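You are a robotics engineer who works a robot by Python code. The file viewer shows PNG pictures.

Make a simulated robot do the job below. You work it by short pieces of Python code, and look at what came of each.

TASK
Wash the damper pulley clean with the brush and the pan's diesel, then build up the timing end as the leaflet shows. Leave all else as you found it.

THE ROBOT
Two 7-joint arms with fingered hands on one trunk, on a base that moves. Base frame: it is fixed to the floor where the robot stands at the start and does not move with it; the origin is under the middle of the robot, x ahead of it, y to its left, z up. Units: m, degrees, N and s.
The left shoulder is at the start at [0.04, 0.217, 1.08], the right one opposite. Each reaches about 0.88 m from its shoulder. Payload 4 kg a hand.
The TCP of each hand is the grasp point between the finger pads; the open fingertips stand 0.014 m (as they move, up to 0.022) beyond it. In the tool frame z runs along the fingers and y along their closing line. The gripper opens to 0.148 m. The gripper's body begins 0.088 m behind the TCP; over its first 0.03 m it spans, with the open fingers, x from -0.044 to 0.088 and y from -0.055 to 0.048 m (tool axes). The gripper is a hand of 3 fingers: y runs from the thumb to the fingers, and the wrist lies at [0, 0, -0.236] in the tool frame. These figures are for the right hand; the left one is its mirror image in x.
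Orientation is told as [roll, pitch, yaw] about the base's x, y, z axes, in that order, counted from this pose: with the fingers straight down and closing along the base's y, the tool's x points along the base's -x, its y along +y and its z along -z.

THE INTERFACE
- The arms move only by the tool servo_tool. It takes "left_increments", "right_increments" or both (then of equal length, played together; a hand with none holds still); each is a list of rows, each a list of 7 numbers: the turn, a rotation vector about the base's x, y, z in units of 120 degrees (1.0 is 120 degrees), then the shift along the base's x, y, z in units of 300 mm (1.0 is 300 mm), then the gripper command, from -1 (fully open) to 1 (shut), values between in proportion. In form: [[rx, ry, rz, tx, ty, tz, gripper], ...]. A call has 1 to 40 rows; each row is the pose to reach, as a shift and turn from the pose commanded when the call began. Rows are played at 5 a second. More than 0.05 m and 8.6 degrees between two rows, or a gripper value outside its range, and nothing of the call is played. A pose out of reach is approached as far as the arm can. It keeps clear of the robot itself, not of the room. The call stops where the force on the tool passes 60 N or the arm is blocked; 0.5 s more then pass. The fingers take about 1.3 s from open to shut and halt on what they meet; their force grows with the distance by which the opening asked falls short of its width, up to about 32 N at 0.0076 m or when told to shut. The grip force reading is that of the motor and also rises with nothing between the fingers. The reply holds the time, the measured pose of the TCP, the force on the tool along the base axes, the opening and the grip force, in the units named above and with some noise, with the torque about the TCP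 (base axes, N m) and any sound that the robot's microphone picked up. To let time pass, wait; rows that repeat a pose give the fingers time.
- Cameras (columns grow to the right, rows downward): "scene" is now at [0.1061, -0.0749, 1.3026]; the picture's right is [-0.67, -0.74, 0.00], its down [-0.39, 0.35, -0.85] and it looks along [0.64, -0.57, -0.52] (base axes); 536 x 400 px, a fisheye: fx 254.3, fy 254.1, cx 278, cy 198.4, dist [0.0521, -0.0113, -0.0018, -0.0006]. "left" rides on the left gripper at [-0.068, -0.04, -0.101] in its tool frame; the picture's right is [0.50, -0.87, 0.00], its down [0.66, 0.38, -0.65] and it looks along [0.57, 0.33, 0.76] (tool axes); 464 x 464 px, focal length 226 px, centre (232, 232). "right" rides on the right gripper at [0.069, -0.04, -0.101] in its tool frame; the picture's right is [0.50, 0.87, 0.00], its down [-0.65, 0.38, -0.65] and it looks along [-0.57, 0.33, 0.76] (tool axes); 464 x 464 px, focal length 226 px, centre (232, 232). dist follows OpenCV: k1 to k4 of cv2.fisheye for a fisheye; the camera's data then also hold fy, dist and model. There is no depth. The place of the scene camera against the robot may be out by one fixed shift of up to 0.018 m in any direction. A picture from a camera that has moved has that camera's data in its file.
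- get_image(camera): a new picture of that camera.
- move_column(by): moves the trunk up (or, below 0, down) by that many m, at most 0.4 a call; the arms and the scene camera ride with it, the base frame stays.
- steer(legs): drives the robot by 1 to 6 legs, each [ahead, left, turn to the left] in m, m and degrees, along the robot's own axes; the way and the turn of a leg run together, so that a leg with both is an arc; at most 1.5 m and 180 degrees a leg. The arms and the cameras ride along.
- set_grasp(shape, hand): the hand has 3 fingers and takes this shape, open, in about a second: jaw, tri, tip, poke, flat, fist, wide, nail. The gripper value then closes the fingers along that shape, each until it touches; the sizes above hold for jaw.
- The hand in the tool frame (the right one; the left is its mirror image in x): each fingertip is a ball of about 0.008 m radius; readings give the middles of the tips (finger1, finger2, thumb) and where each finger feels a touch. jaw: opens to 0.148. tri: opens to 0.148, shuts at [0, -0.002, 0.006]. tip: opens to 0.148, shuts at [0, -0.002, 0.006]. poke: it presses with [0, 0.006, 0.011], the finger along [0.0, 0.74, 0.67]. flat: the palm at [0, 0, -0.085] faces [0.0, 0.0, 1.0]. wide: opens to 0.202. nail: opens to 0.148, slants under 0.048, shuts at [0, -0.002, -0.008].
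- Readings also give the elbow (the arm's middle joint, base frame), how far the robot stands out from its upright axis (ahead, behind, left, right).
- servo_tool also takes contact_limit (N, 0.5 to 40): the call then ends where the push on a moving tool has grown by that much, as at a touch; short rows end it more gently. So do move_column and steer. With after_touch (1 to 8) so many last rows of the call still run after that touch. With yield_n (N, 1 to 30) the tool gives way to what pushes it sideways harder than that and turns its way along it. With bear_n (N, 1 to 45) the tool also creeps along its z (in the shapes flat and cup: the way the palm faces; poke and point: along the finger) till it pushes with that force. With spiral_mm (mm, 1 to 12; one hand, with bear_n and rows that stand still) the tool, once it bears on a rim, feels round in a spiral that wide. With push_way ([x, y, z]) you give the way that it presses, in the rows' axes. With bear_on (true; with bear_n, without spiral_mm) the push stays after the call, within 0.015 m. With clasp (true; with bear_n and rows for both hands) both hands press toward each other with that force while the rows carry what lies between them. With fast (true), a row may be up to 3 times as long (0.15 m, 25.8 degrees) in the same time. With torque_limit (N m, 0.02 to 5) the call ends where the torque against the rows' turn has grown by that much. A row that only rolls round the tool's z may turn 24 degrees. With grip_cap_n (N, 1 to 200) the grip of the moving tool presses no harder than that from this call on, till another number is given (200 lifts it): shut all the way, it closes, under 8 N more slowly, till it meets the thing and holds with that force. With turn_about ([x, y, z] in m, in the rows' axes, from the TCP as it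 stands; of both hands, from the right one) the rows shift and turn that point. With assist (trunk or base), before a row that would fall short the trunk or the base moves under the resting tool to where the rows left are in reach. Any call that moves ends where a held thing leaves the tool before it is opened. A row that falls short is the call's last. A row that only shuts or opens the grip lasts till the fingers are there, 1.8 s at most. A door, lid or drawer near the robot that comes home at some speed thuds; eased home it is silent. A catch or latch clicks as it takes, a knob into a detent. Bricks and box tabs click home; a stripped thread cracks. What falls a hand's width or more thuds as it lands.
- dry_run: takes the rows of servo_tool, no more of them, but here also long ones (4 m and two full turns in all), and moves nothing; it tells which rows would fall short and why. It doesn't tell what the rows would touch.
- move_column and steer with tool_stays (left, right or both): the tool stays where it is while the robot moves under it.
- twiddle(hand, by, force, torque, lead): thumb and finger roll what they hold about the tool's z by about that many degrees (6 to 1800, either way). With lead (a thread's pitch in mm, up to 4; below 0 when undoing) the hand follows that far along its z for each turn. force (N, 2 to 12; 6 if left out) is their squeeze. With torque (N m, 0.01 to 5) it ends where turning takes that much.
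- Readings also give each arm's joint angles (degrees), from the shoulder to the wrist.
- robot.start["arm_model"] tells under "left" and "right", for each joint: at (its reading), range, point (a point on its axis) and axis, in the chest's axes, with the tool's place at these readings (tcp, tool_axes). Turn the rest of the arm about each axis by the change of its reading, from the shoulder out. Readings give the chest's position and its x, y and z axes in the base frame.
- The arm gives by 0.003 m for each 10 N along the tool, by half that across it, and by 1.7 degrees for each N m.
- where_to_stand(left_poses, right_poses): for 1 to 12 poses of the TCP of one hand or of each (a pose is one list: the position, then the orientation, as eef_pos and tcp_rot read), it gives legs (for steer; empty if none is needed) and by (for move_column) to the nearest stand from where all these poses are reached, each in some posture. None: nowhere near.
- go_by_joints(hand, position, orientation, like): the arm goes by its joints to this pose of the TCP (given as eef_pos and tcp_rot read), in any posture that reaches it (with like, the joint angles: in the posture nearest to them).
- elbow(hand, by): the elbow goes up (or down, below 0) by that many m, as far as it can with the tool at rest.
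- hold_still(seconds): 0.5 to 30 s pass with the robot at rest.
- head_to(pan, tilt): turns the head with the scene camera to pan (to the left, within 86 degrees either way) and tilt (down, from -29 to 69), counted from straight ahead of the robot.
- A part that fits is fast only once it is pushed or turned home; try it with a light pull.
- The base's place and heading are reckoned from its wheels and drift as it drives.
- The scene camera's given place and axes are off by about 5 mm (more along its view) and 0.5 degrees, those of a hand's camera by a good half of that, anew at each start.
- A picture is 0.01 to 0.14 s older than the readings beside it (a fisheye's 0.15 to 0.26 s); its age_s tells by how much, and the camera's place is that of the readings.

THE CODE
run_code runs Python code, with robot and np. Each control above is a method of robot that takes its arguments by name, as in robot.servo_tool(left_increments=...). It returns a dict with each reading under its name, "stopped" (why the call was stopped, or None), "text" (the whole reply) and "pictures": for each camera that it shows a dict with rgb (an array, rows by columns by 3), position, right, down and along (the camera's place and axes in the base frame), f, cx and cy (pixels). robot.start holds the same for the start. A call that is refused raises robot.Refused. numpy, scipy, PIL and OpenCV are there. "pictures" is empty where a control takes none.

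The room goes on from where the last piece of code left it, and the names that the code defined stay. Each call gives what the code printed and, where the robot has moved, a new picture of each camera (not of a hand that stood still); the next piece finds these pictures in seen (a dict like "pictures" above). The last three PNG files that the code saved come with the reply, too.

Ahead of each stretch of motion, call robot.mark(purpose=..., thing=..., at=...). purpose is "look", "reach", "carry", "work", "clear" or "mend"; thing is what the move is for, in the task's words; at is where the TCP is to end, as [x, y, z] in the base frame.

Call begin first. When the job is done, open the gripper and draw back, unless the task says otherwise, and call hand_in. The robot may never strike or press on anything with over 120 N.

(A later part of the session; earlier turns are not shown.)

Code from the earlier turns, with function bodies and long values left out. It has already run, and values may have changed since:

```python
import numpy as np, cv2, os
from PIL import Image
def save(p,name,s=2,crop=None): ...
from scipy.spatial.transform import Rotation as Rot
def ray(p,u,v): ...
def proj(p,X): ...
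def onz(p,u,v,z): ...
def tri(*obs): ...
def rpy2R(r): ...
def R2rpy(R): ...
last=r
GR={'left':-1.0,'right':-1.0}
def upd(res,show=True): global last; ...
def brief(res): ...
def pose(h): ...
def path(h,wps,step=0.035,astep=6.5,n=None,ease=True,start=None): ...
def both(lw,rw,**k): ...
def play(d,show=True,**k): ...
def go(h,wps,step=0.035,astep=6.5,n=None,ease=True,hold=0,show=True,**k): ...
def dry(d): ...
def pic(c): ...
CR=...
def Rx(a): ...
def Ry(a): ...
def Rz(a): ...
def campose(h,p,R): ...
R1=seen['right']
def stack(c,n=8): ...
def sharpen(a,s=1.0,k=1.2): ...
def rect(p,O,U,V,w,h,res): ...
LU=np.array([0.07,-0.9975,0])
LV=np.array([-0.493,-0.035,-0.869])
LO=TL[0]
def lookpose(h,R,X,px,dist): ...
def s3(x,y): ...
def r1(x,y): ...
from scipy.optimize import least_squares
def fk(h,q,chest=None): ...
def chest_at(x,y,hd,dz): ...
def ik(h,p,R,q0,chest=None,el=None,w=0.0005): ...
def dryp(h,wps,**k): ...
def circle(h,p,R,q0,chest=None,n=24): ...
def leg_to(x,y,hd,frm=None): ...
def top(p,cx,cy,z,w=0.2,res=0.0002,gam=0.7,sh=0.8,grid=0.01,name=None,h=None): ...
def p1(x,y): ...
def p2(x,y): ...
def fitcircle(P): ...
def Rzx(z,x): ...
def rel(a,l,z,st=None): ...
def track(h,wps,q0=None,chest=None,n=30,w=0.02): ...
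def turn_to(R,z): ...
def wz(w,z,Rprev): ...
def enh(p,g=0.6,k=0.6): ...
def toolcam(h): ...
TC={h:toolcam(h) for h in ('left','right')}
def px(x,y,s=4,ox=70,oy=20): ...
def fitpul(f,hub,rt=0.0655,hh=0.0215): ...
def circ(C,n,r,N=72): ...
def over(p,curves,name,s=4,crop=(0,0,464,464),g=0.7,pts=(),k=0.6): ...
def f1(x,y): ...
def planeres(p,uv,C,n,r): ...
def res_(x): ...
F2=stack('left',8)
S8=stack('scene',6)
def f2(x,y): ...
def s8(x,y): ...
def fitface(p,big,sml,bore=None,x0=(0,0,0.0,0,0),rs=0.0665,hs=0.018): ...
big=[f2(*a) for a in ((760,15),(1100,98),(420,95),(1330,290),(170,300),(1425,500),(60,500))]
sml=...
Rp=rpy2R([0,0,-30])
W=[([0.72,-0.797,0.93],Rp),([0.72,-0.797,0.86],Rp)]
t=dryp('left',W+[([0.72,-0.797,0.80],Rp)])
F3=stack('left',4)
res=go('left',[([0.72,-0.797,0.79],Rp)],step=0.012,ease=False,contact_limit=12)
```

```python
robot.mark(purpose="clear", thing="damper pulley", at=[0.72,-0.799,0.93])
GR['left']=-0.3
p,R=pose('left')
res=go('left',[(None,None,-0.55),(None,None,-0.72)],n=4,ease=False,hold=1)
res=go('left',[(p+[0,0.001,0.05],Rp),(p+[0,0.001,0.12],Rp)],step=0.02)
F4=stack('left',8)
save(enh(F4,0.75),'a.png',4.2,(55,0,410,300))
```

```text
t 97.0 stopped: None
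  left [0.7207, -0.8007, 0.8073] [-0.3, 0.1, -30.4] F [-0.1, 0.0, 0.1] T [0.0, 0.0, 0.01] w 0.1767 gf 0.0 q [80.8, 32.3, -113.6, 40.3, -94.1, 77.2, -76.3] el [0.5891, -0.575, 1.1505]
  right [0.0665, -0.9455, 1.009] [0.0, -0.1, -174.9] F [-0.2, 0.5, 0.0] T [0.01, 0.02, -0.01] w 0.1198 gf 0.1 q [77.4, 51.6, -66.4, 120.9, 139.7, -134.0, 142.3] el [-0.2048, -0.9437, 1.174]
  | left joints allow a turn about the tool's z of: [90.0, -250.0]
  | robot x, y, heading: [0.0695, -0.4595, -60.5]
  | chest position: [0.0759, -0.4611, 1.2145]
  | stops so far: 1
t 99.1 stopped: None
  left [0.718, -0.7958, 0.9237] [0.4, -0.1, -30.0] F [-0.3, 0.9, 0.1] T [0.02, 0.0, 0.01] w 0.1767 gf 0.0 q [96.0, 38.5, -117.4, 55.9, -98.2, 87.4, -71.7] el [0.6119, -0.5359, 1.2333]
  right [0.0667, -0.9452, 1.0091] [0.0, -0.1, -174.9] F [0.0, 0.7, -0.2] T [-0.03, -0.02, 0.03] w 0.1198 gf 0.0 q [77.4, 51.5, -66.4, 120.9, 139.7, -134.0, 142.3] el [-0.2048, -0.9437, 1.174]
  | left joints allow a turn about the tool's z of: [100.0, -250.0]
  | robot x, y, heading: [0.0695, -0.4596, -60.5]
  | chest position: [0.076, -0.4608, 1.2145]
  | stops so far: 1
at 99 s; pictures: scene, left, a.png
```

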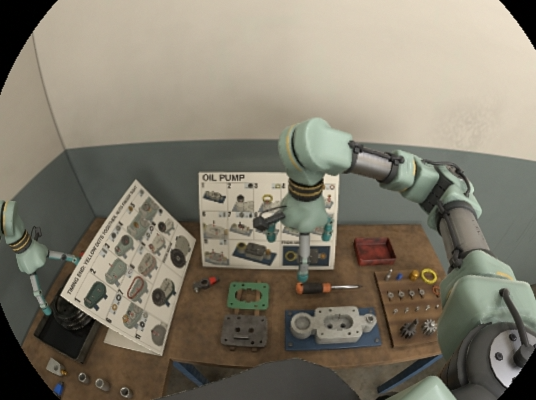

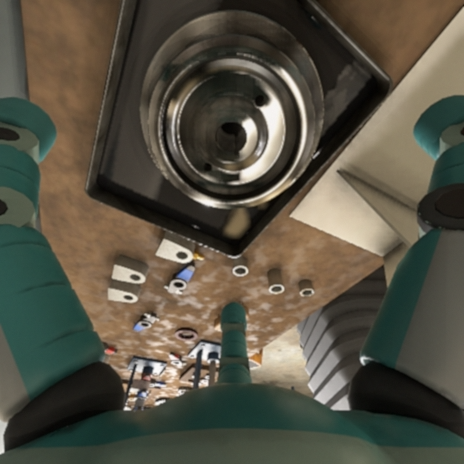

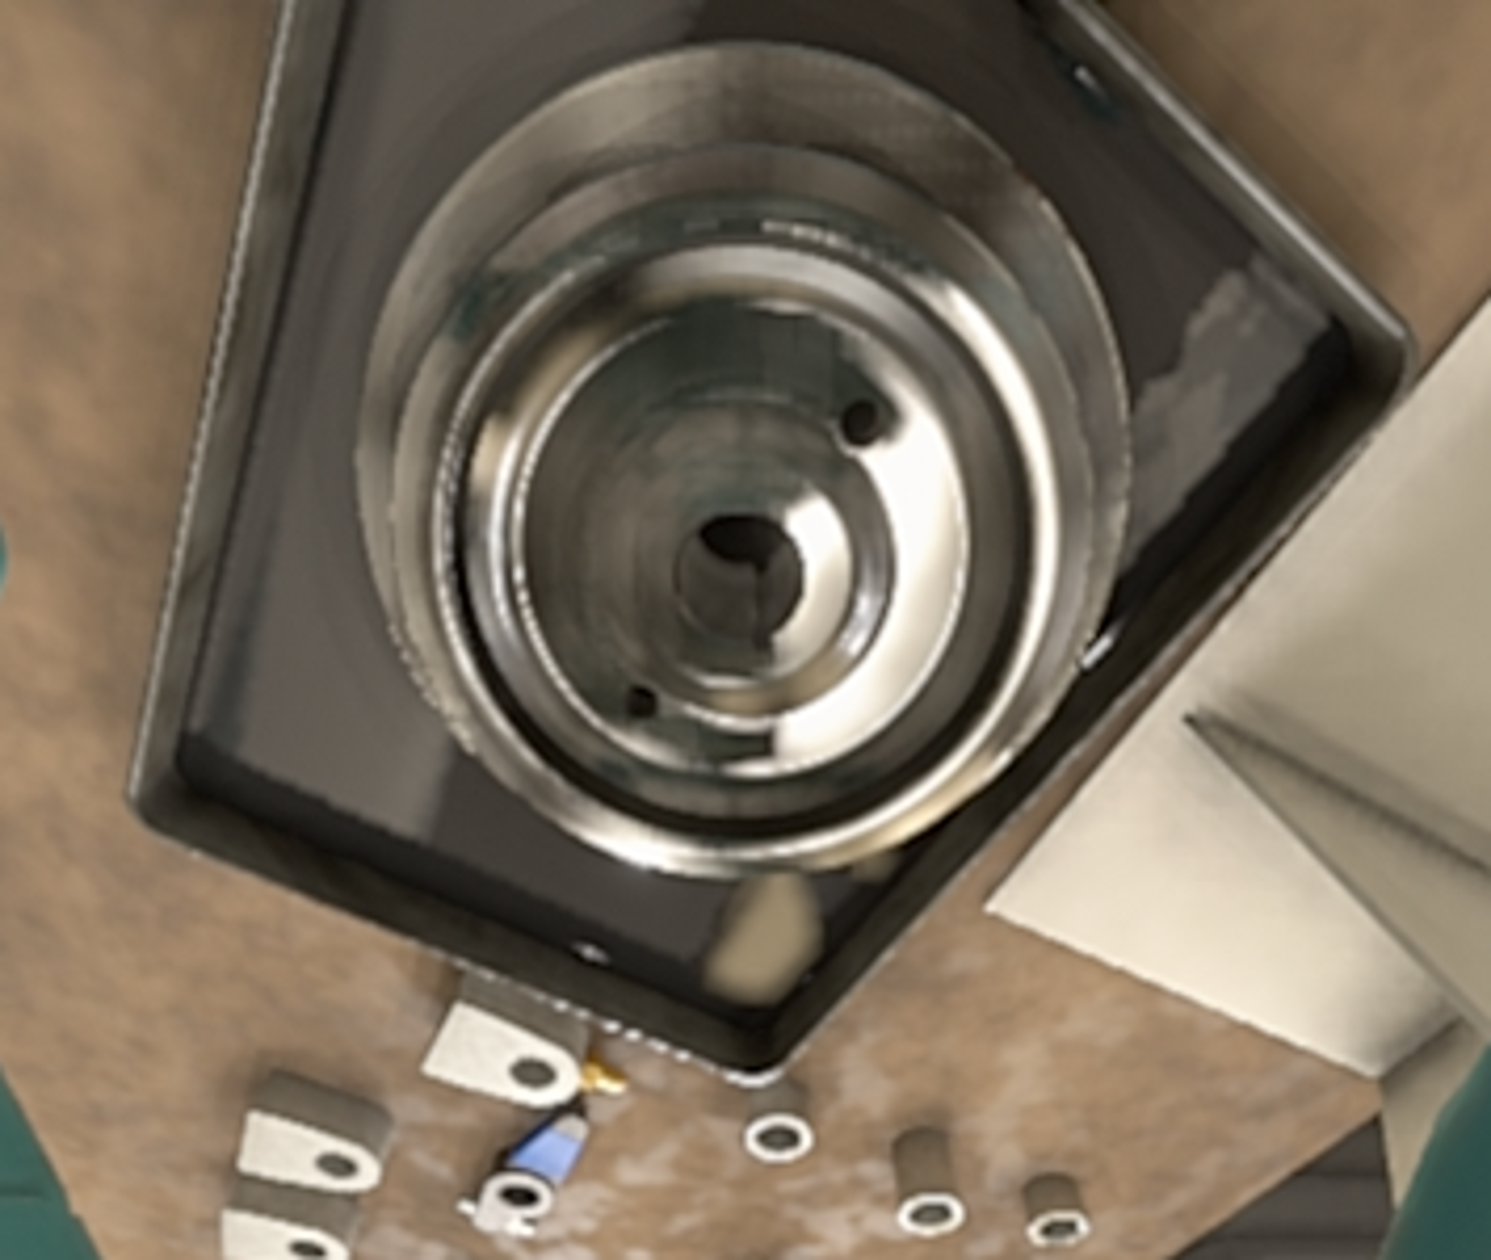

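```python
def seg_pts(a,b,n=12): return np.linspace(np.array(a,float),np.array(b,float),n)
OBS={'leaflet':np.array([LO+u*LU+v*LV for u in np.linspace(0,0.42,22) for v in np.linspace(0,0.3,10)]),
     'post':np.vstack([seg_pts([0.467,-0.237,0.76],[0.467,-0.237,1.134]),seg_pts([0.505,-0.235,0.76],[0.505,-0.235,1.12])]),
     'pattern':np.vstack([seg_pts([0.60,-0.02,0.76],[0.60,-0.02,1.14]),seg_pts([0.65,-0.02,0.76],[0.65,-0.02,1.12])])}
def dseg(P,a,b):
    t=np.clip((P-a)@(b-a)/((b-a)@(b-a)+1e-12),0,1); return np.linalg.norm(P-(a+t[:,None]*(b-a)),axis=1).min()
def clear(pts,p,R,h):
    caps=[(pts[1],pts[3],0.07),(pts[3],pts[5],0.055),(pts[5],p-0.09*R[:,2],0.055),(p+R@CR[h]['p'],p+R@CR[h]['p']*1.01,0.035)]
    return {k:round(min(dseg(P,a,b)-r for a,b,r in caps),3) for k,P in OBS.items()}
def sim(h,wps,q0=None,chest=None,start=None,n=16,verbose=False):
    st=pose(h) if start is None else start
    rows=path(h,wps,n=n,ease=False,start=st); p0,Ra=st; q=np.array(last[h+'_joint angles'] if q0 is None else q0,float)
    mn={k:9 for k in OBS}; worst=0
    for rw in rows:
        p=p0+np.array(rw[3:6])*0.3; R=Rot.from_rotvec(np.radians(np.array(rw[:3])*120)).as_matrix()@Ra
        q,ep,er,pts=ik(h,p,R,q,chest,w=0.002); c=clear(pts,p,R,h); worst=max(worst,ep)
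        for k in c: mn[k]=min(mn[k],c[k])
        if verbose: print(p.round(2),q.round(),pts[3].round(2),c)
    print(h,'end q',q.round(),'el',pts[3].round(3),'short',round(worst,3),{k:float(v) for k,v in mn.items()})
    return q,(p,R)
qr=np.array(last['right_joint angles'])
for st in ((0.075,-0.46,30),(0.075,-0.46,20),(0.07,-0.40,20)):
    print(st); ch=chest_at(*st,0.245)
    p,R,pts=fk('right',qr,ch); print(p,R2rpy(R))
    q1,s1=sim('right',[([0.555,-0.452,0.92],[0,0,-90]),([0.555,-0.452,0.79],None)],qr,ch,(p,R))
    q2,s2=sim('right',[([0.555,-0.452,0.90],None),([0.73,-0.685,0.90],[0,0,0]),([0.73,-0.685,0.79],None)],q1,ch,s1)
    q3,s3_=sim('right',[([0.73,-0.685,0.88],None),([0.72,-0.84,0.88],[0,0,0]),([0.76,-0.84,0.855],None),([0.68,-0.84,0.855],None)],q2,ch,s2)
```

```text
(0.075, -0.46, 30)
[ 0.5588 -0.469   1.1253] [  0.4608   0.0113 -84.8539]
right end q [  30.   36.  -56.   94.   77. -103.  107.] el [ 0.464 -0.712  1.069] short 0.0 {'leaflet': 0.023, 'post': 0.113, 'pattern': 0.337}
right end q [ 32.  48. -37.  56.  84. -87. -39.] el [ 0.482 -0.773  1.119] short 0.0 {'leaflet': 0.01, 'post': 0.113, 'pattern': 0.337}
right end q [ 11.  71. -30.  71. 100. -79. -48.] el [ 0.431 -0.899  1.204] short 0.0 {'leaflet': 0.023, 'post': 0.419, 'pattern': 0.615}
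(0.075, -0.46, 20)
[ 0.5499 -0.5529  1.1253] [  0.4608   0.0113 -94.8539]
right end q [  35.   25.  -58.   86.   76. -107.  101.] el [ 0.429 -0.699  1.057] short 0.0 {'leaflet': 0.042, 'post': 0.113, 'pattern': 0.337}
right end q [ 44.  33. -42.  42.  78. -89. -46.] el [ 0.472 -0.742  1.118] short 0.0 {'leaflet': 0.007, 'post': 0.113, 'pattern': 0.337}
right end q [ 32.  57. -37.  64.  93. -93. -47.] el [ 0.413 -0.884  1.16 ] short 0.0 {'leaflet': 0.017, 'post': 0.425, 'pattern': 0.615}
(0.07, -0.4, 20)
[ 0.5449 -0.4929  1.1253] [  0.4608   0.0113 -94.8539]
right end q [  31.   32.  -54.   90.   77. -105.   97.] el [ 0.413 -0.69   1.061] short 0.0 {'leaflet': 0.06, 'post': 0.113, 'pattern': 0.337}
right end q [ 45.  36. -39.  33.  79. -86. -58.] el [ 0.47  -0.695  1.128] short 0.0 {'leaflet': 0.023, 'post': 0.113, 'pattern': 0.337}
right end q [ 58.  43. -36.   3.  84. -88. -89.] el [ 0.495 -0.727  1.199] short 0.017 {'leaflet': 0.026, 'post': 0.379, 'pattern': 0.615}
at 99 s; pictures: none, as the robot has not moved
```

```python
st=(0.075,-0.455,25); ch=chest_at(*st,0.245)
p,R,pts=fk('right',qr,ch); print(pts[3])
for up in (0.1,0.18):
    q0,ep,er,pts2=ik('right',p,R,qr+np.array([30,0,-30,0,0,25,0])*up/0.1,ch,el=pts[3]+[0,0,up]); print(up,q0.round(),pts2[3])
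    q1,s1=sim('right',[([0.555,-0.452,0.92],[0,0,-90]),([0.555,-0.452,0.79],None)],q0,ch,(p,R))
    q2,s2=sim('right',[([0.555,-0.452,0.90],None),([0.73,-0.685,0.90],[0,0,0]),([0.73,-0.685,0.79],None)],q1,ch,s1)
    q3,s3_=sim('right',[([0.73,-0.685,0.88],None),([0.72,-0.84,0.88],[0,0,0]),([0.76,-0.84,0.855],None),([0.68,-0.84,0.855],None)],q2,ch,s2)
```

```text
[ 0.5378 -0.7746  1.2854]
0.1 [ 104.   53. -101.  121.  129. -103.  124.] [ 0.532  -0.784   1.3792]
right end q [  60.   36. -103.   91.   83.  -73.  110.] el [ 0.527 -0.691  1.167] short 0.0 {'leaflet': 0.078, 'post': 0.113, 'pattern': 0.337}
right end q [ 55.  47. -88.  50. 106. -68. -44.] el [ 0.509 -0.766  1.176] short 0.0 {'leaflet': 0.048, 'post': 0.113, 'pattern': 0.337}
right end q [ 53.  71. -86.  67. 110. -67. -52.] el [ 0.45  -0.89   1.242] short 0.0 {'leaflet': 0.044, 'post': 0.427, 'pattern': 0.615}
0.18 [ 122.   48. -127.  121.  126.  -82.  112.] [ 0.5192 -0.7681  1.4513]
right end q [  74.   30. -126.   91.   86.  -55.  112.] el [ 0.552 -0.651  1.221] short 0.0 {'leaflet': 0.14, 'post': 0.113, 'pattern': 0.337}
right end q [  64.   47. -109.   50.  118.  -58.  -48.] el [ 0.523 -0.756  1.2  ] short 0.0 {'leaflet': 0.063, 'post': 0.113, 'pattern': 0.337}
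right end q [  68.   71. -109.   67.  116.  -59.  -55.] el [ 0.464 -0.883  1.263] short 0.0 {'leaflet': 0.044, 'post': 0.425, 'pattern': 0.615}
at 99 s; pictures: none, as the robot has not moved
```

```python
robot.mark(purpose="clear", thing="damper pulley", at=list(map(float,rel(0.23,0.40,1.23))))
upd(robot.move_column(by=0.11),False)
W=[([0.68,-0.72,1.13],None),(rel(0.24,0.40,1.23),[0,0,-60],-0.2)]
sim('left',W); t=dryp('left',W)
if t.startswith('every'):
    go('left',W,step=0.04,show=False)
    robot.mark(purpose="reach", thing="brush", at=[0.555,-0.452,0.79])
    upd(robot.steer(legs=[leg_to(0.075,-0.455,25)]))
```

```text
left end q [ 154.   88. -119.  137. -120.  145.  -94.] el [ 0.614 -0.229  1.352] short 0.0 {'leaflet': 0.142, 'post': 0.145, 'pattern': 0.228}
every row is in reach
t 108.2 stopped: None
  left [0.1381, 0.0077, 1.2317] [-0.1, -0.2, 24.8] F [0.5, 0.1, 0.4] T [0.0, -0.01, 0.0] w 0.1192 gf 0.0 q [154.4, 88.6, -119.2, 137.4, -120.5, 145.8, -94.0] el [-0.0948, 0.1048, 1.3523]
  right [0.5636, -0.506, 1.1202] [0.0, -0.2, -90.6] F [0.3, -0.2, -0.7] T [-0.02, 0.01, 0.01] w 0.1198 gf 0.0 q [77.1, 51.3, -66.3, 120.5, 139.5, -134.2, 142.2] el [0.5385, -0.7758, 1.2816]
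  | robot x, y, heading: [0.0777, -0.4514, 24.4]
  | chest position: [0.0812, -0.4491, 1.3255]
  | stops so far: 1
at 108 s; pictures: scene, right, left
```

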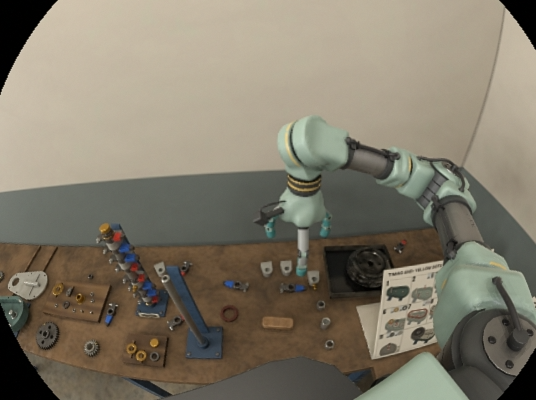

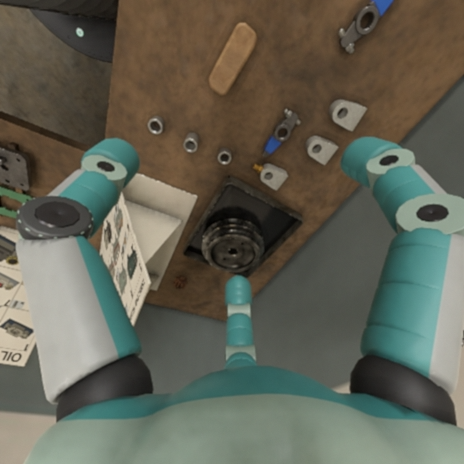

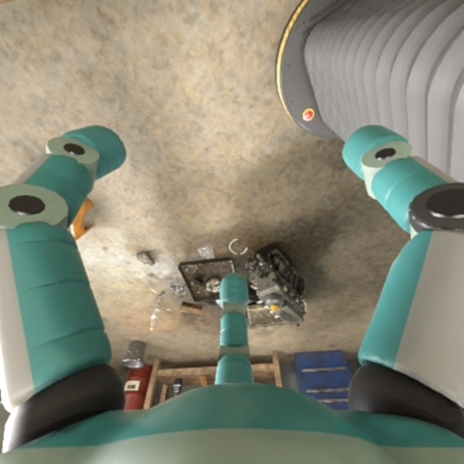

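```python
B1=stack('right',6)
print([onz(B1,*a,0.79) for a in ((245,24),(219,93),(232,58))])
upd(robot.set_grasp(shape='jaw',hand='right'),False); GR['right']=-1
upd(robot.elbow(hand='right',by=0.11))
c=onz(B1,232,58,0.79)
res=go('right',[([c[0]+0.008,c[1],0.875],[0,0,-90],0.0)],step=0.04)
B2=stack('right',6)
top(B1,c[0],c[1],0.79,w=0.16,h=0.1,name='a.png',res=0.00015);top(B2,c[0],c[1],0.79,w=0.16,h=0.1,name='b.png',res=0.00015);
```

```text
[array([ 0.5346, -0.4174,  0.79  ]), array([ 0.5412, -0.5101,  0.79  ]), array([ 0.5374, -0.4595,  0.79  ])]
t 110.8 stopped: None
  left [0.1398, 0.0069, 1.2317] [-0.1, -0.1, 24.8] F [-0.4, -0.1, 0.2] T [0.02, 0.01, -0.04] w 0.1192 gf 0.0 q [154.4, 88.5, -119.1, 137.2, -120.4, 146.0, -94.2] el [-0.0969, 0.1073, 1.355]
  right [0.5638, -0.5075, 1.1208] [0.1, -0.2, -90.7] F [0.7, 0.3, 0.3] T [-0.02, -0.03, -0.01] w 0.1474 gf 0.0 q [107.9, 52.5, -107.3, 120.5, 127.9, -98.7, 121.0] el [0.5312, -0.7844, 1.3941]
  | robot x, y, heading: [0.0777, -0.4514, 24.4]
  | chest position: [0.082, -0.4502, 1.3245]
  | stops so far: 1
t 113.9 stopped: None
  left [0.1399, 0.0071, 1.2318] [-0.1, -0.1, 24.8] F [0.5, 0.7, 0.2] T [-0.01, -0.01, -0.01] w 0.1192 gf 0.0 q [154.4, 88.5, -119.1, 137.3, -120.4, 146.0, -94.2] el [-0.0969, 0.1073, 1.355]
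  right [0.5455, -0.4574, 0.8753] [-0.1, 0.0, -90.1] F [-1.0, 0.4, -0.5] T [-0.03, 0.01, 0.01] w 0.0737 gf 0.1 q [74.3, 40.1, -109.5, 107.1, 90.1, -78.0, 120.2] el [0.5486, -0.7117, 1.2354]
  | right joints allow a turn about the tool's z of: [50.0, -290.0]
  | robot x, y, heading: [0.0777, -0.4514, 24.4]
  | chest position: [0.0823, -0.4499, 1.3247]
  | stops so far: 1
at 114 s; pictures: scene, right, a.png, b.png
```

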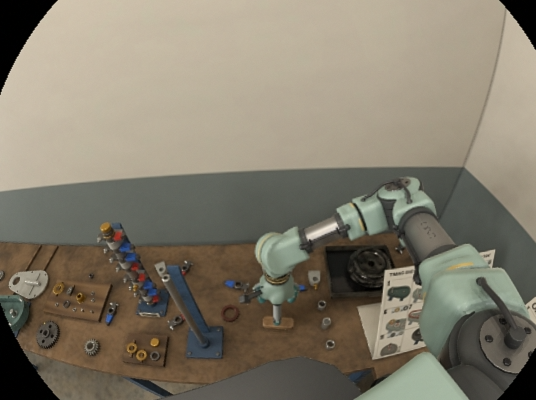

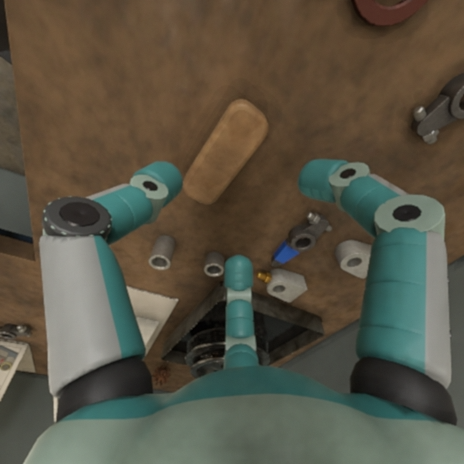

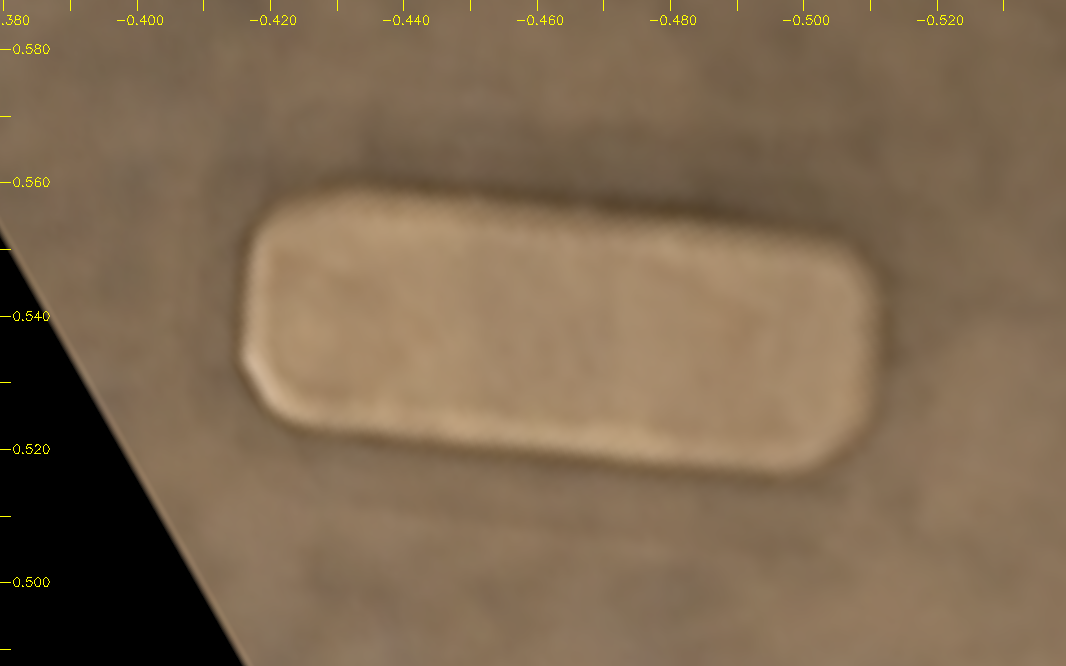

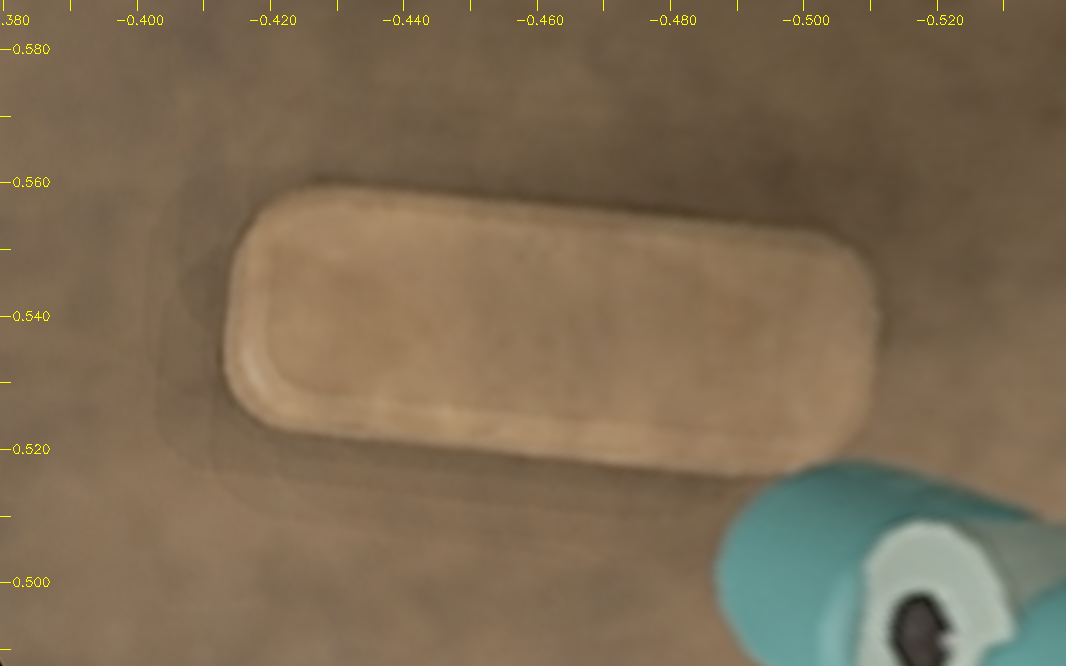

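```python
BR_HOME=(np.array([0.546,-0.464,0.7885]),rpy2R([0,0,-94.5]))
robot.mark(purpose="reach", thing="brush", at=list(map(float,BR_HOME[0])))
res=go('right',[(BR_HOME[0]+[0,0,0.025],BR_HOME[1],-0.1),(BR_HOME[0],None)],step=0.025,show=False)
res=go('right',[(None,None,0.25),(None,None,0.6)],n=3,ease=False,hold=3)
print(res['right_fingertips'])
```

```text
t 117.8 stopped: None
  left [0.1399, 0.0071, 1.2318] [-0.1, -0.1, 24.8] F [-0.1, 0.6, 0.0] T [-0.02, 0.0, 0.01] w 0.1192 gf 0.2 q [154.4, 88.5, -119.1, 137.3, -120.4, 146.0, -94.2] el [-0.0969, 0.1073, 1.355]
  right [0.5476, -0.4647, 0.7867] [0.0, -0.2, -94.0] F [-0.5, 0.0, 0.2] T [0.01, 0.0, -0.03] w 0.0429 gf 31.9 q [63.5, 36.6, -109.0, 94.7, 81.3, -69.7, 117.1] el [0.5333, -0.6959, 1.1769]
  | right_touch: [[0.0038, 0.0099, 0.0016], [-0.0035, 0.0095, 0.0017], [0.0004, -0.0282, 0.0045]]
  | right joints allow a turn about the tool's z of: [50.0, -290.0]
  | robot x, y, heading: [0.0777, -0.4514, 24.4]
  | chest position: [0.0823, -0.4499, 1.3247]
  | stops so far: 1
[[0.0063, 0.0132, -0.0029], [-0.0057, 0.013, -0.0023], [-0.0001, -0.0324, 0.0044]]
at 118 s; pictures: scene, right
```

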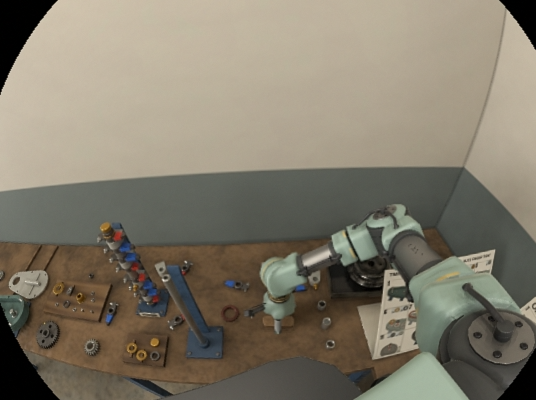

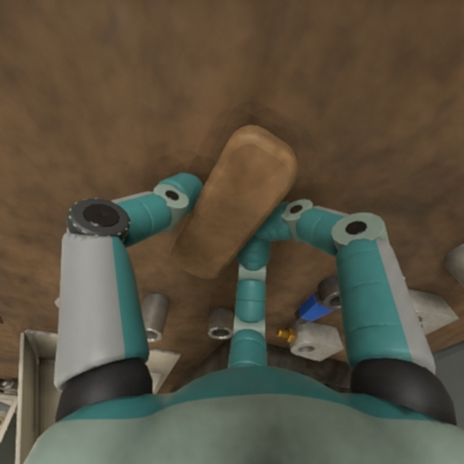

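```python
robot.mark(purpose="mend", thing="brush", at=[0.546,-0.4645,0.781])
p,R=pose('right')
res=go('right',[(p,None,0.0)],n=2,ease=False,hold=1,show=False)
res=go('right',[([0.5455,-0.4645,0.7812],BR_HOME[1],0.0)],n=2,ease=False,show=False)
res=go('right',[(None,None,0.3),(None,None,0.48)],n=3,ease=False,hold=3)
print(res['right_fingertips'])
```

```text
t 122.8 stopped: None
  left [0.1399, 0.0071, 1.2318] [-0.1, -0.1, 24.8] F [0.3, 0.7, -0.8] T [0.01, -0.05, 0.03] w 0.1192 gf 0.1 q [154.4, 88.5, -119.1, 137.3, -120.4, 146.0, -94.2] el [-0.0969, 0.1073, 1.355]
  right [0.5448, -0.4638, 0.7811] [-0.2, 0.0, -94.8] F [-0.3, -0.3, 0.3] T [-0.04, -0.03, -0.02] w 0.0378 gf 2.5 q [62.7, 36.4, -108.8, 94.1, 80.6, -69.0, 117.6] el [0.5315, -0.697, 1.1754]
  | right_touch: [[0.0172, 0.0064, 0.0036], [-0.0156, 0.0063, 0.0034], [0.0001, -0.0218, 0.0042]]
  | right joints allow a turn about the tool's z of: [50.0, -290.0]
  | robot x, y, heading: [0.0777, -0.4514, 24.4]
  | chest position: [0.0822, -0.4499, 1.3247]
  | stops so far: 1
[[0.0163, 0.0117, 0.0039], [-0.0162, 0.0113, 0.0041], [0.0005, -0.028, 0.0049]]
at 123 s; pictures: scene, right
```

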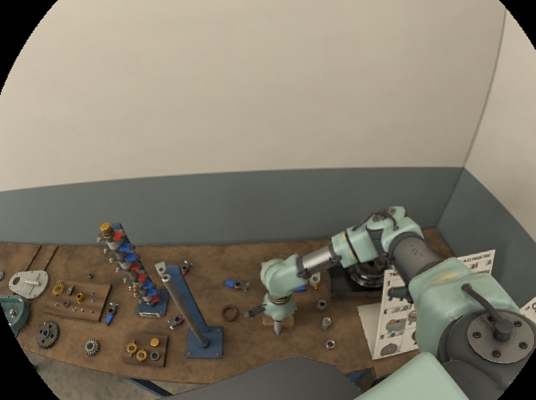

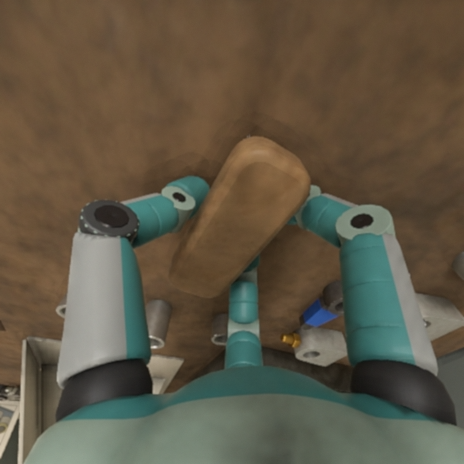

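```python
save(np.rot90(enh(R1,0.8),2),'a.png',16,(130,320,205,370))
B3=stack('right',6)
for z in (0.79,0.795,0.80):
    top(B3,0.538,-0.4635,z,w=0.13,h=0.07,name=None,res=0.00015)
ims_=[np.vstack([top(p,0.538,-0.4635,z,w=0.12,h=0.06,res=0.00022) for p in (B1,B2,B3)]) for z in (0.785,0.792,0.799)]
Image.fromarray(np.hstack(ims_)).save('b.png')
```

```text
at 123 s; pictures: a.png, b.png
```

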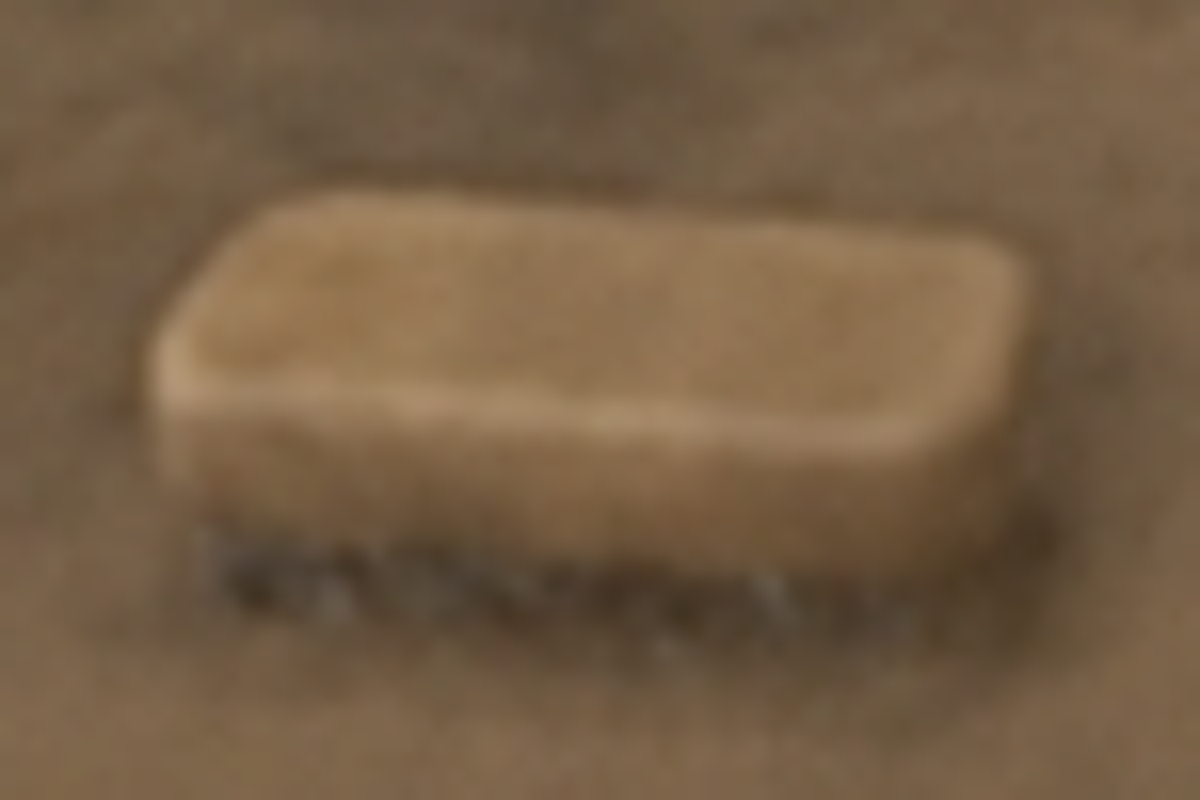

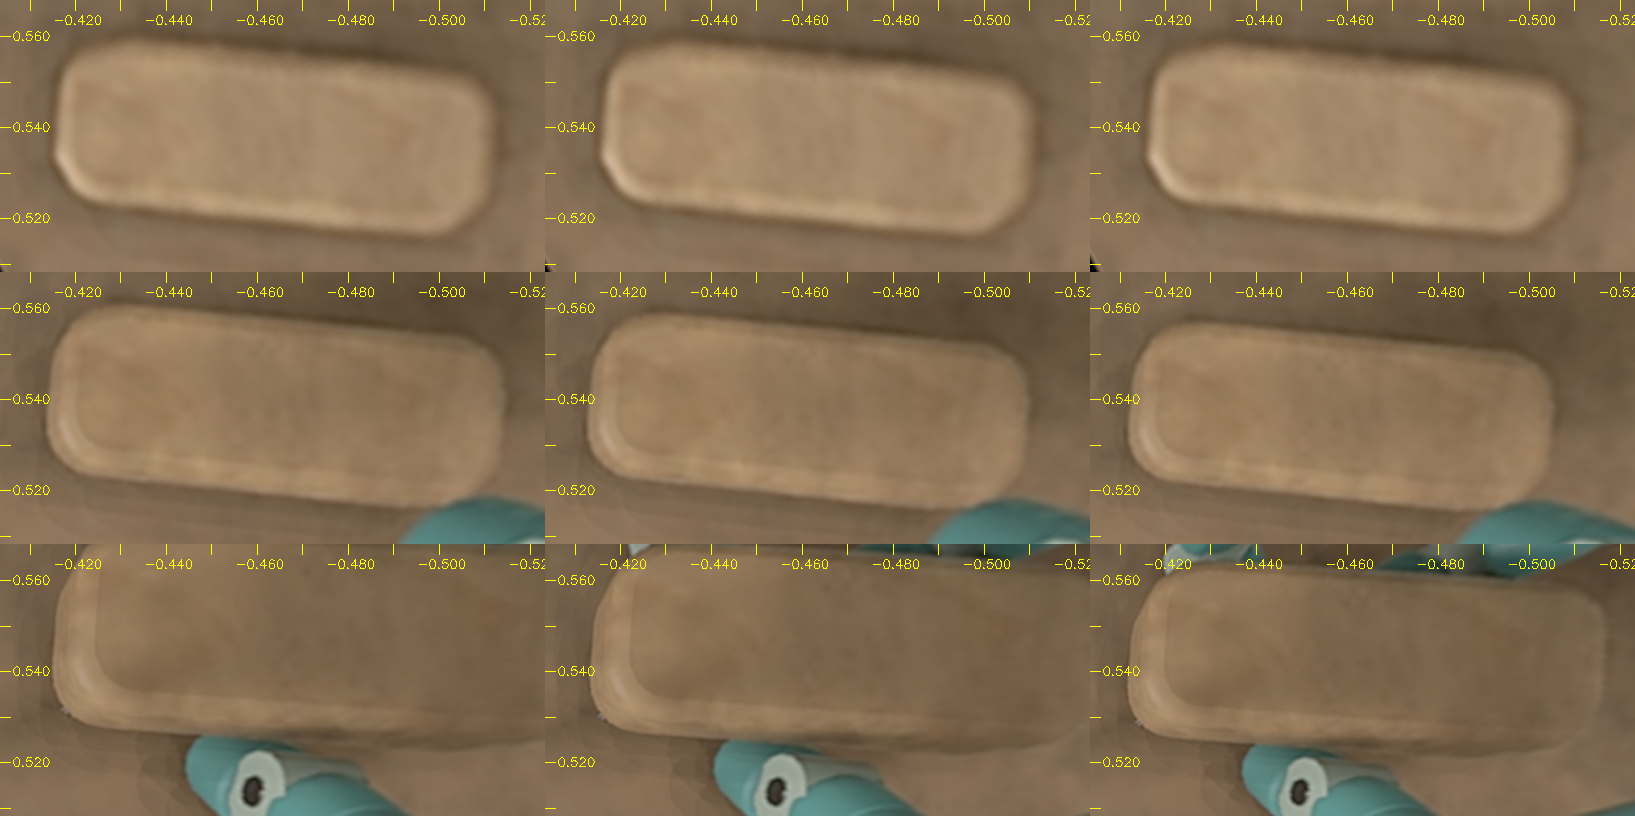

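```python
p,R=pose('right')
res=go('right',[(p+[0,0,-0.005],None),(None,None,0.25),(None,None,-0.05)],n=5,ease=False,hold=1,show=False)
res=go('right',[([0.547,-0.4645,0.7875],BR_HOME[1],-0.05)],n=2,ease=False)
B4=stack('right',4)
Image.fromarray(np.vstack([top(p,0.538,-0.4635,0.792,w=0.14,h=0.07,res=0.00015) for p in (B2,B4)])).save('b.png')
```

```text
t 126.0 stopped: None
  left [0.1398, 0.0072, 1.2318] [-0.1, -0.1, 24.8] F [-0.4, -0.1, 0.8] T [-0.02, -0.04, 0.02] w 0.1192 gf 0.0 q [154.4, 88.5, -119.1, 137.3, -120.4, 146.0, -94.2] el [-0.0969, 0.1073, 1.355]
  right [0.5465, -0.4632, 0.7879] [0.3, 0.0, -94.8] F [0.2, 1.2, -0.5] T [0.02, 0.02, -0.01] w 0.0771 gf 0.1 q [63.4, 36.7, -108.8, 95.3, 80.5, -70.0, 118.7] el [0.532, -0.6958, 1.1791]
  | right joints allow a turn about the tool's z of: [50.0, -290.0]
  | robot x, y, heading: [0.0777, -0.4514, 24.4]
  | chest position: [0.0821, -0.4498, 1.3247]
  | stops so far: 1
at 126 s; pictures: scene, right, b.png
```

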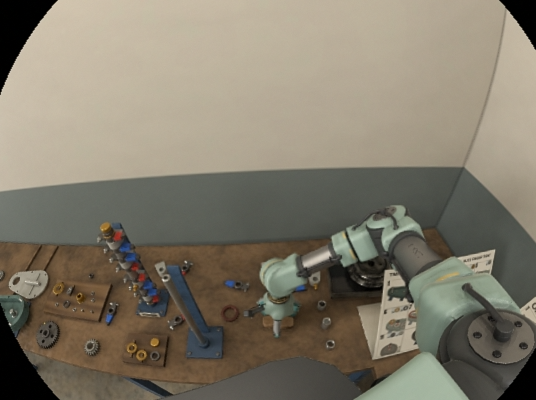

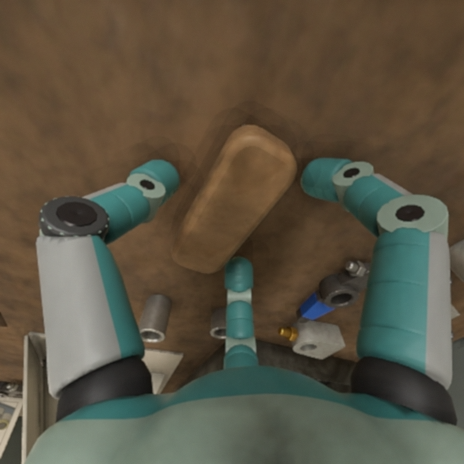

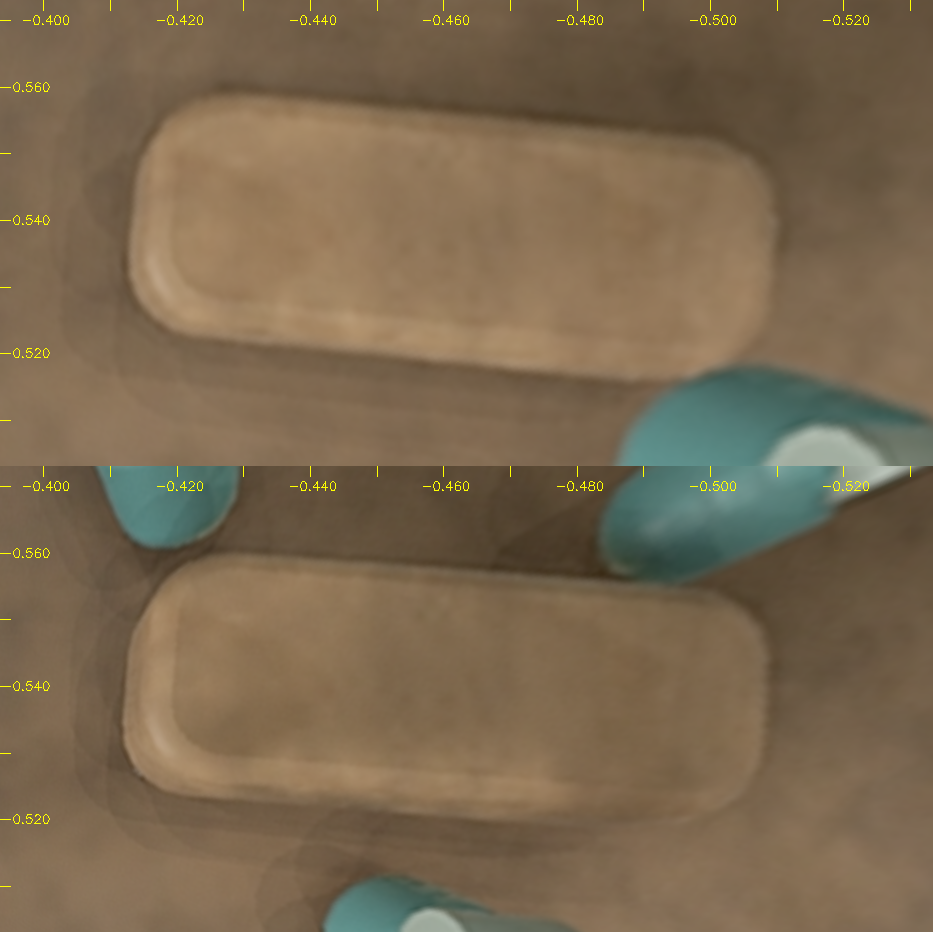

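```python
res=go('right',[(None,None,0.3),(None,None,0.6)],n=3,ease=False,hold=3,grip_cap_n=14)
print(res['right_fingertips'])
B5=stack('right',4)
Image.fromarray(np.vstack([top(p,0.538,-0.4635,0.792,w=0.14,h=0.07,res=0.00015) for p in (B4,B5)])).save('b.png')
```

```text
t 128.1 stopped: None
  left [0.1399, 0.0071, 1.2318] [-0.1, -0.1, 24.8] F [-0.4, 1.1, -0.7] T [0.02, 0.05, -0.04] w 0.1192 gf 0.0 q [154.4, 88.5, -119.1, 137.3, -120.4, 146.0, -94.2] el [-0.0969, 0.1073, 1.355]
  right [0.5464, -0.4634, 0.7879] [0.3, 0.0, -94.8] F [0.2, 0.2, 0.1] T [0.02, 0.01, 0.02] w 0.0419 gf 14.0 q [63.4, 36.7, -108.8, 95.3, 80.6, -70.0, 118.7] el [0.532, -0.6958, 1.1791]
  | right_touch: [[0.0122, 0.0088, 0.0032], [-0.0146, 0.009, 0.0023], [-0.0004, -0.0271, 0.0056]]
  | right joints allow a turn about the tool's z of: [50.0, -290.0]
  | robot x, y, heading: [0.0777, -0.4514, 24.4]
  | chest position: [0.0822, -0.4499, 1.3247]
  | stops so far: 1
[[0.0128, 0.0142, 0.0015], [-0.0156, 0.0136, 0.002], [-0.0001, -0.0324, 0.0059]]
at 128 s; pictures: scene, right, b.png
```

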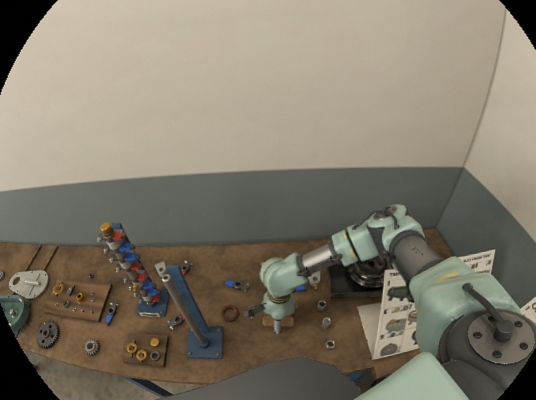

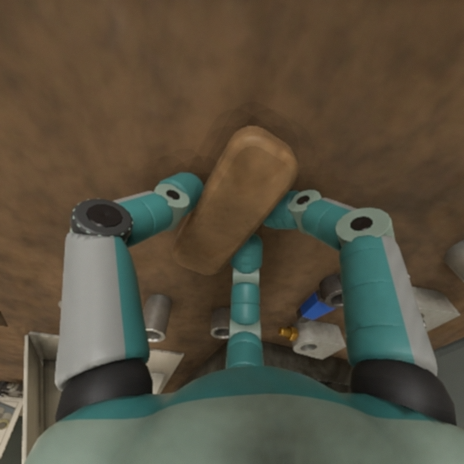

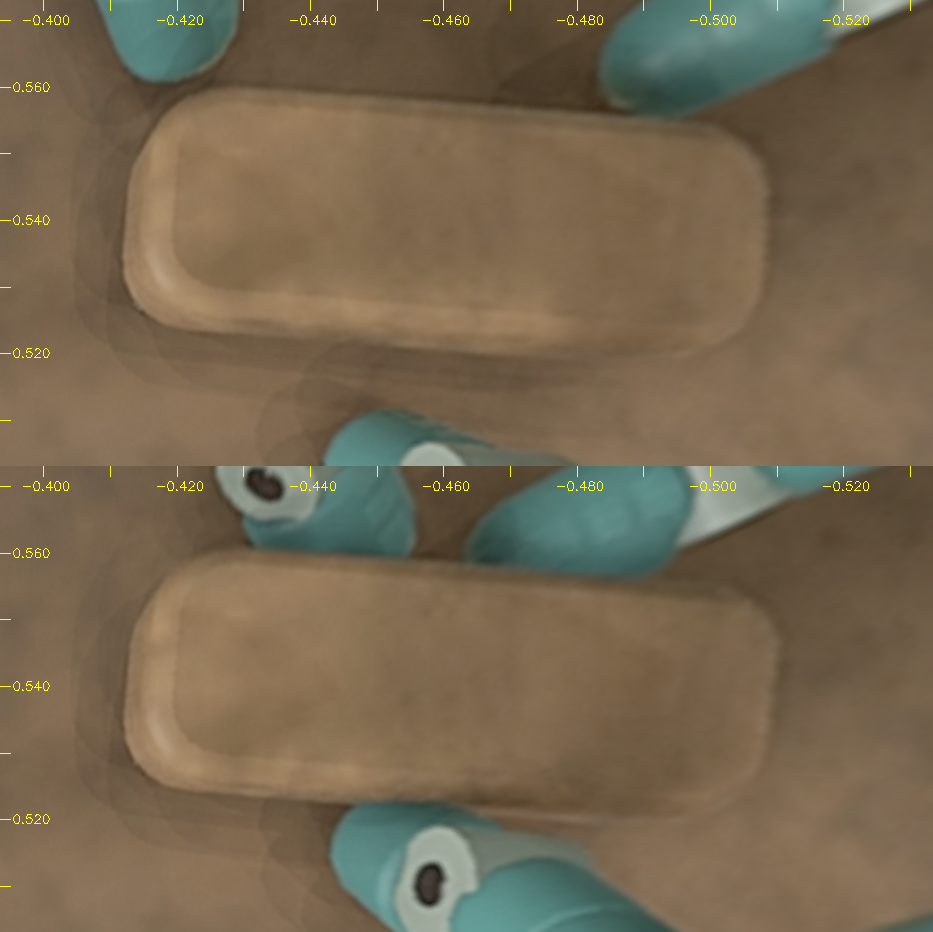

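```python
robot.mark(purpose="carry", thing="brush", at=[0.70,-0.68,0.795])
p,R=pose('right')
W=[(p+[0,0,0.06],None),([0.62,-0.58,0.90],[0,0,-60]),([0.70,-0.675,0.90],[0,0,-30])]
sim('right',W)
res=go('right',W,step=0.035)
B6=stack('right',6)
Image.fromarray(np.hstack([top(p,0.73,-0.775,0.798,w=0.32,h=0.28,res=0.0004,gam=0.55) for p in (B1,B6)])).save('b.png')
```

```text
right end q [  73.   61. -100.   80.  107.  -75.    6.] el [ 0.504 -0.829  1.261] short 0.0 {'leaflet': 0.058, 'post': 0.121, 'pattern': 0.346}
t 131.5 stopped: None
  left [0.1395, 0.0057, 1.2323] [0.0, -0.1, 24.8] F [-0.3, 0.6, -0.6] T [-0.05, -0.02, 0.03] w 0.1192 gf 0.0 q [154.0, 88.9, -119.4, 137.7, -120.6, 145.3, -93.7] el [-0.1002, 0.1062, 1.3539]
  right [0.7003, -0.675, 0.9006] [0.0, 0.3, -29.9] F [0.8, 0.0, -0.8] T [0.03, 0.01, 0.02] w 0.0417 gf 14.3 q [72.1, 61.4, -99.7, 81.2, 106.0, -74.8, 6.8] el [0.5036, -0.8372, 1.2621]
  | right_touch: [[0.0124, 0.0095, 0.0017], [-0.014, 0.0094, 0.0018], [-0.0003, -0.0263, 0.0061]]
  | right joints allow a turn about the tool's z of: [170.0, -180.0]
  | robot x, y, heading: [0.0777, -0.4514, 24.4]
  | chest position: [0.0826, -0.4507, 1.3301]
  | stops so far: 1
at 132 s; pictures: scene, right, b.png
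```

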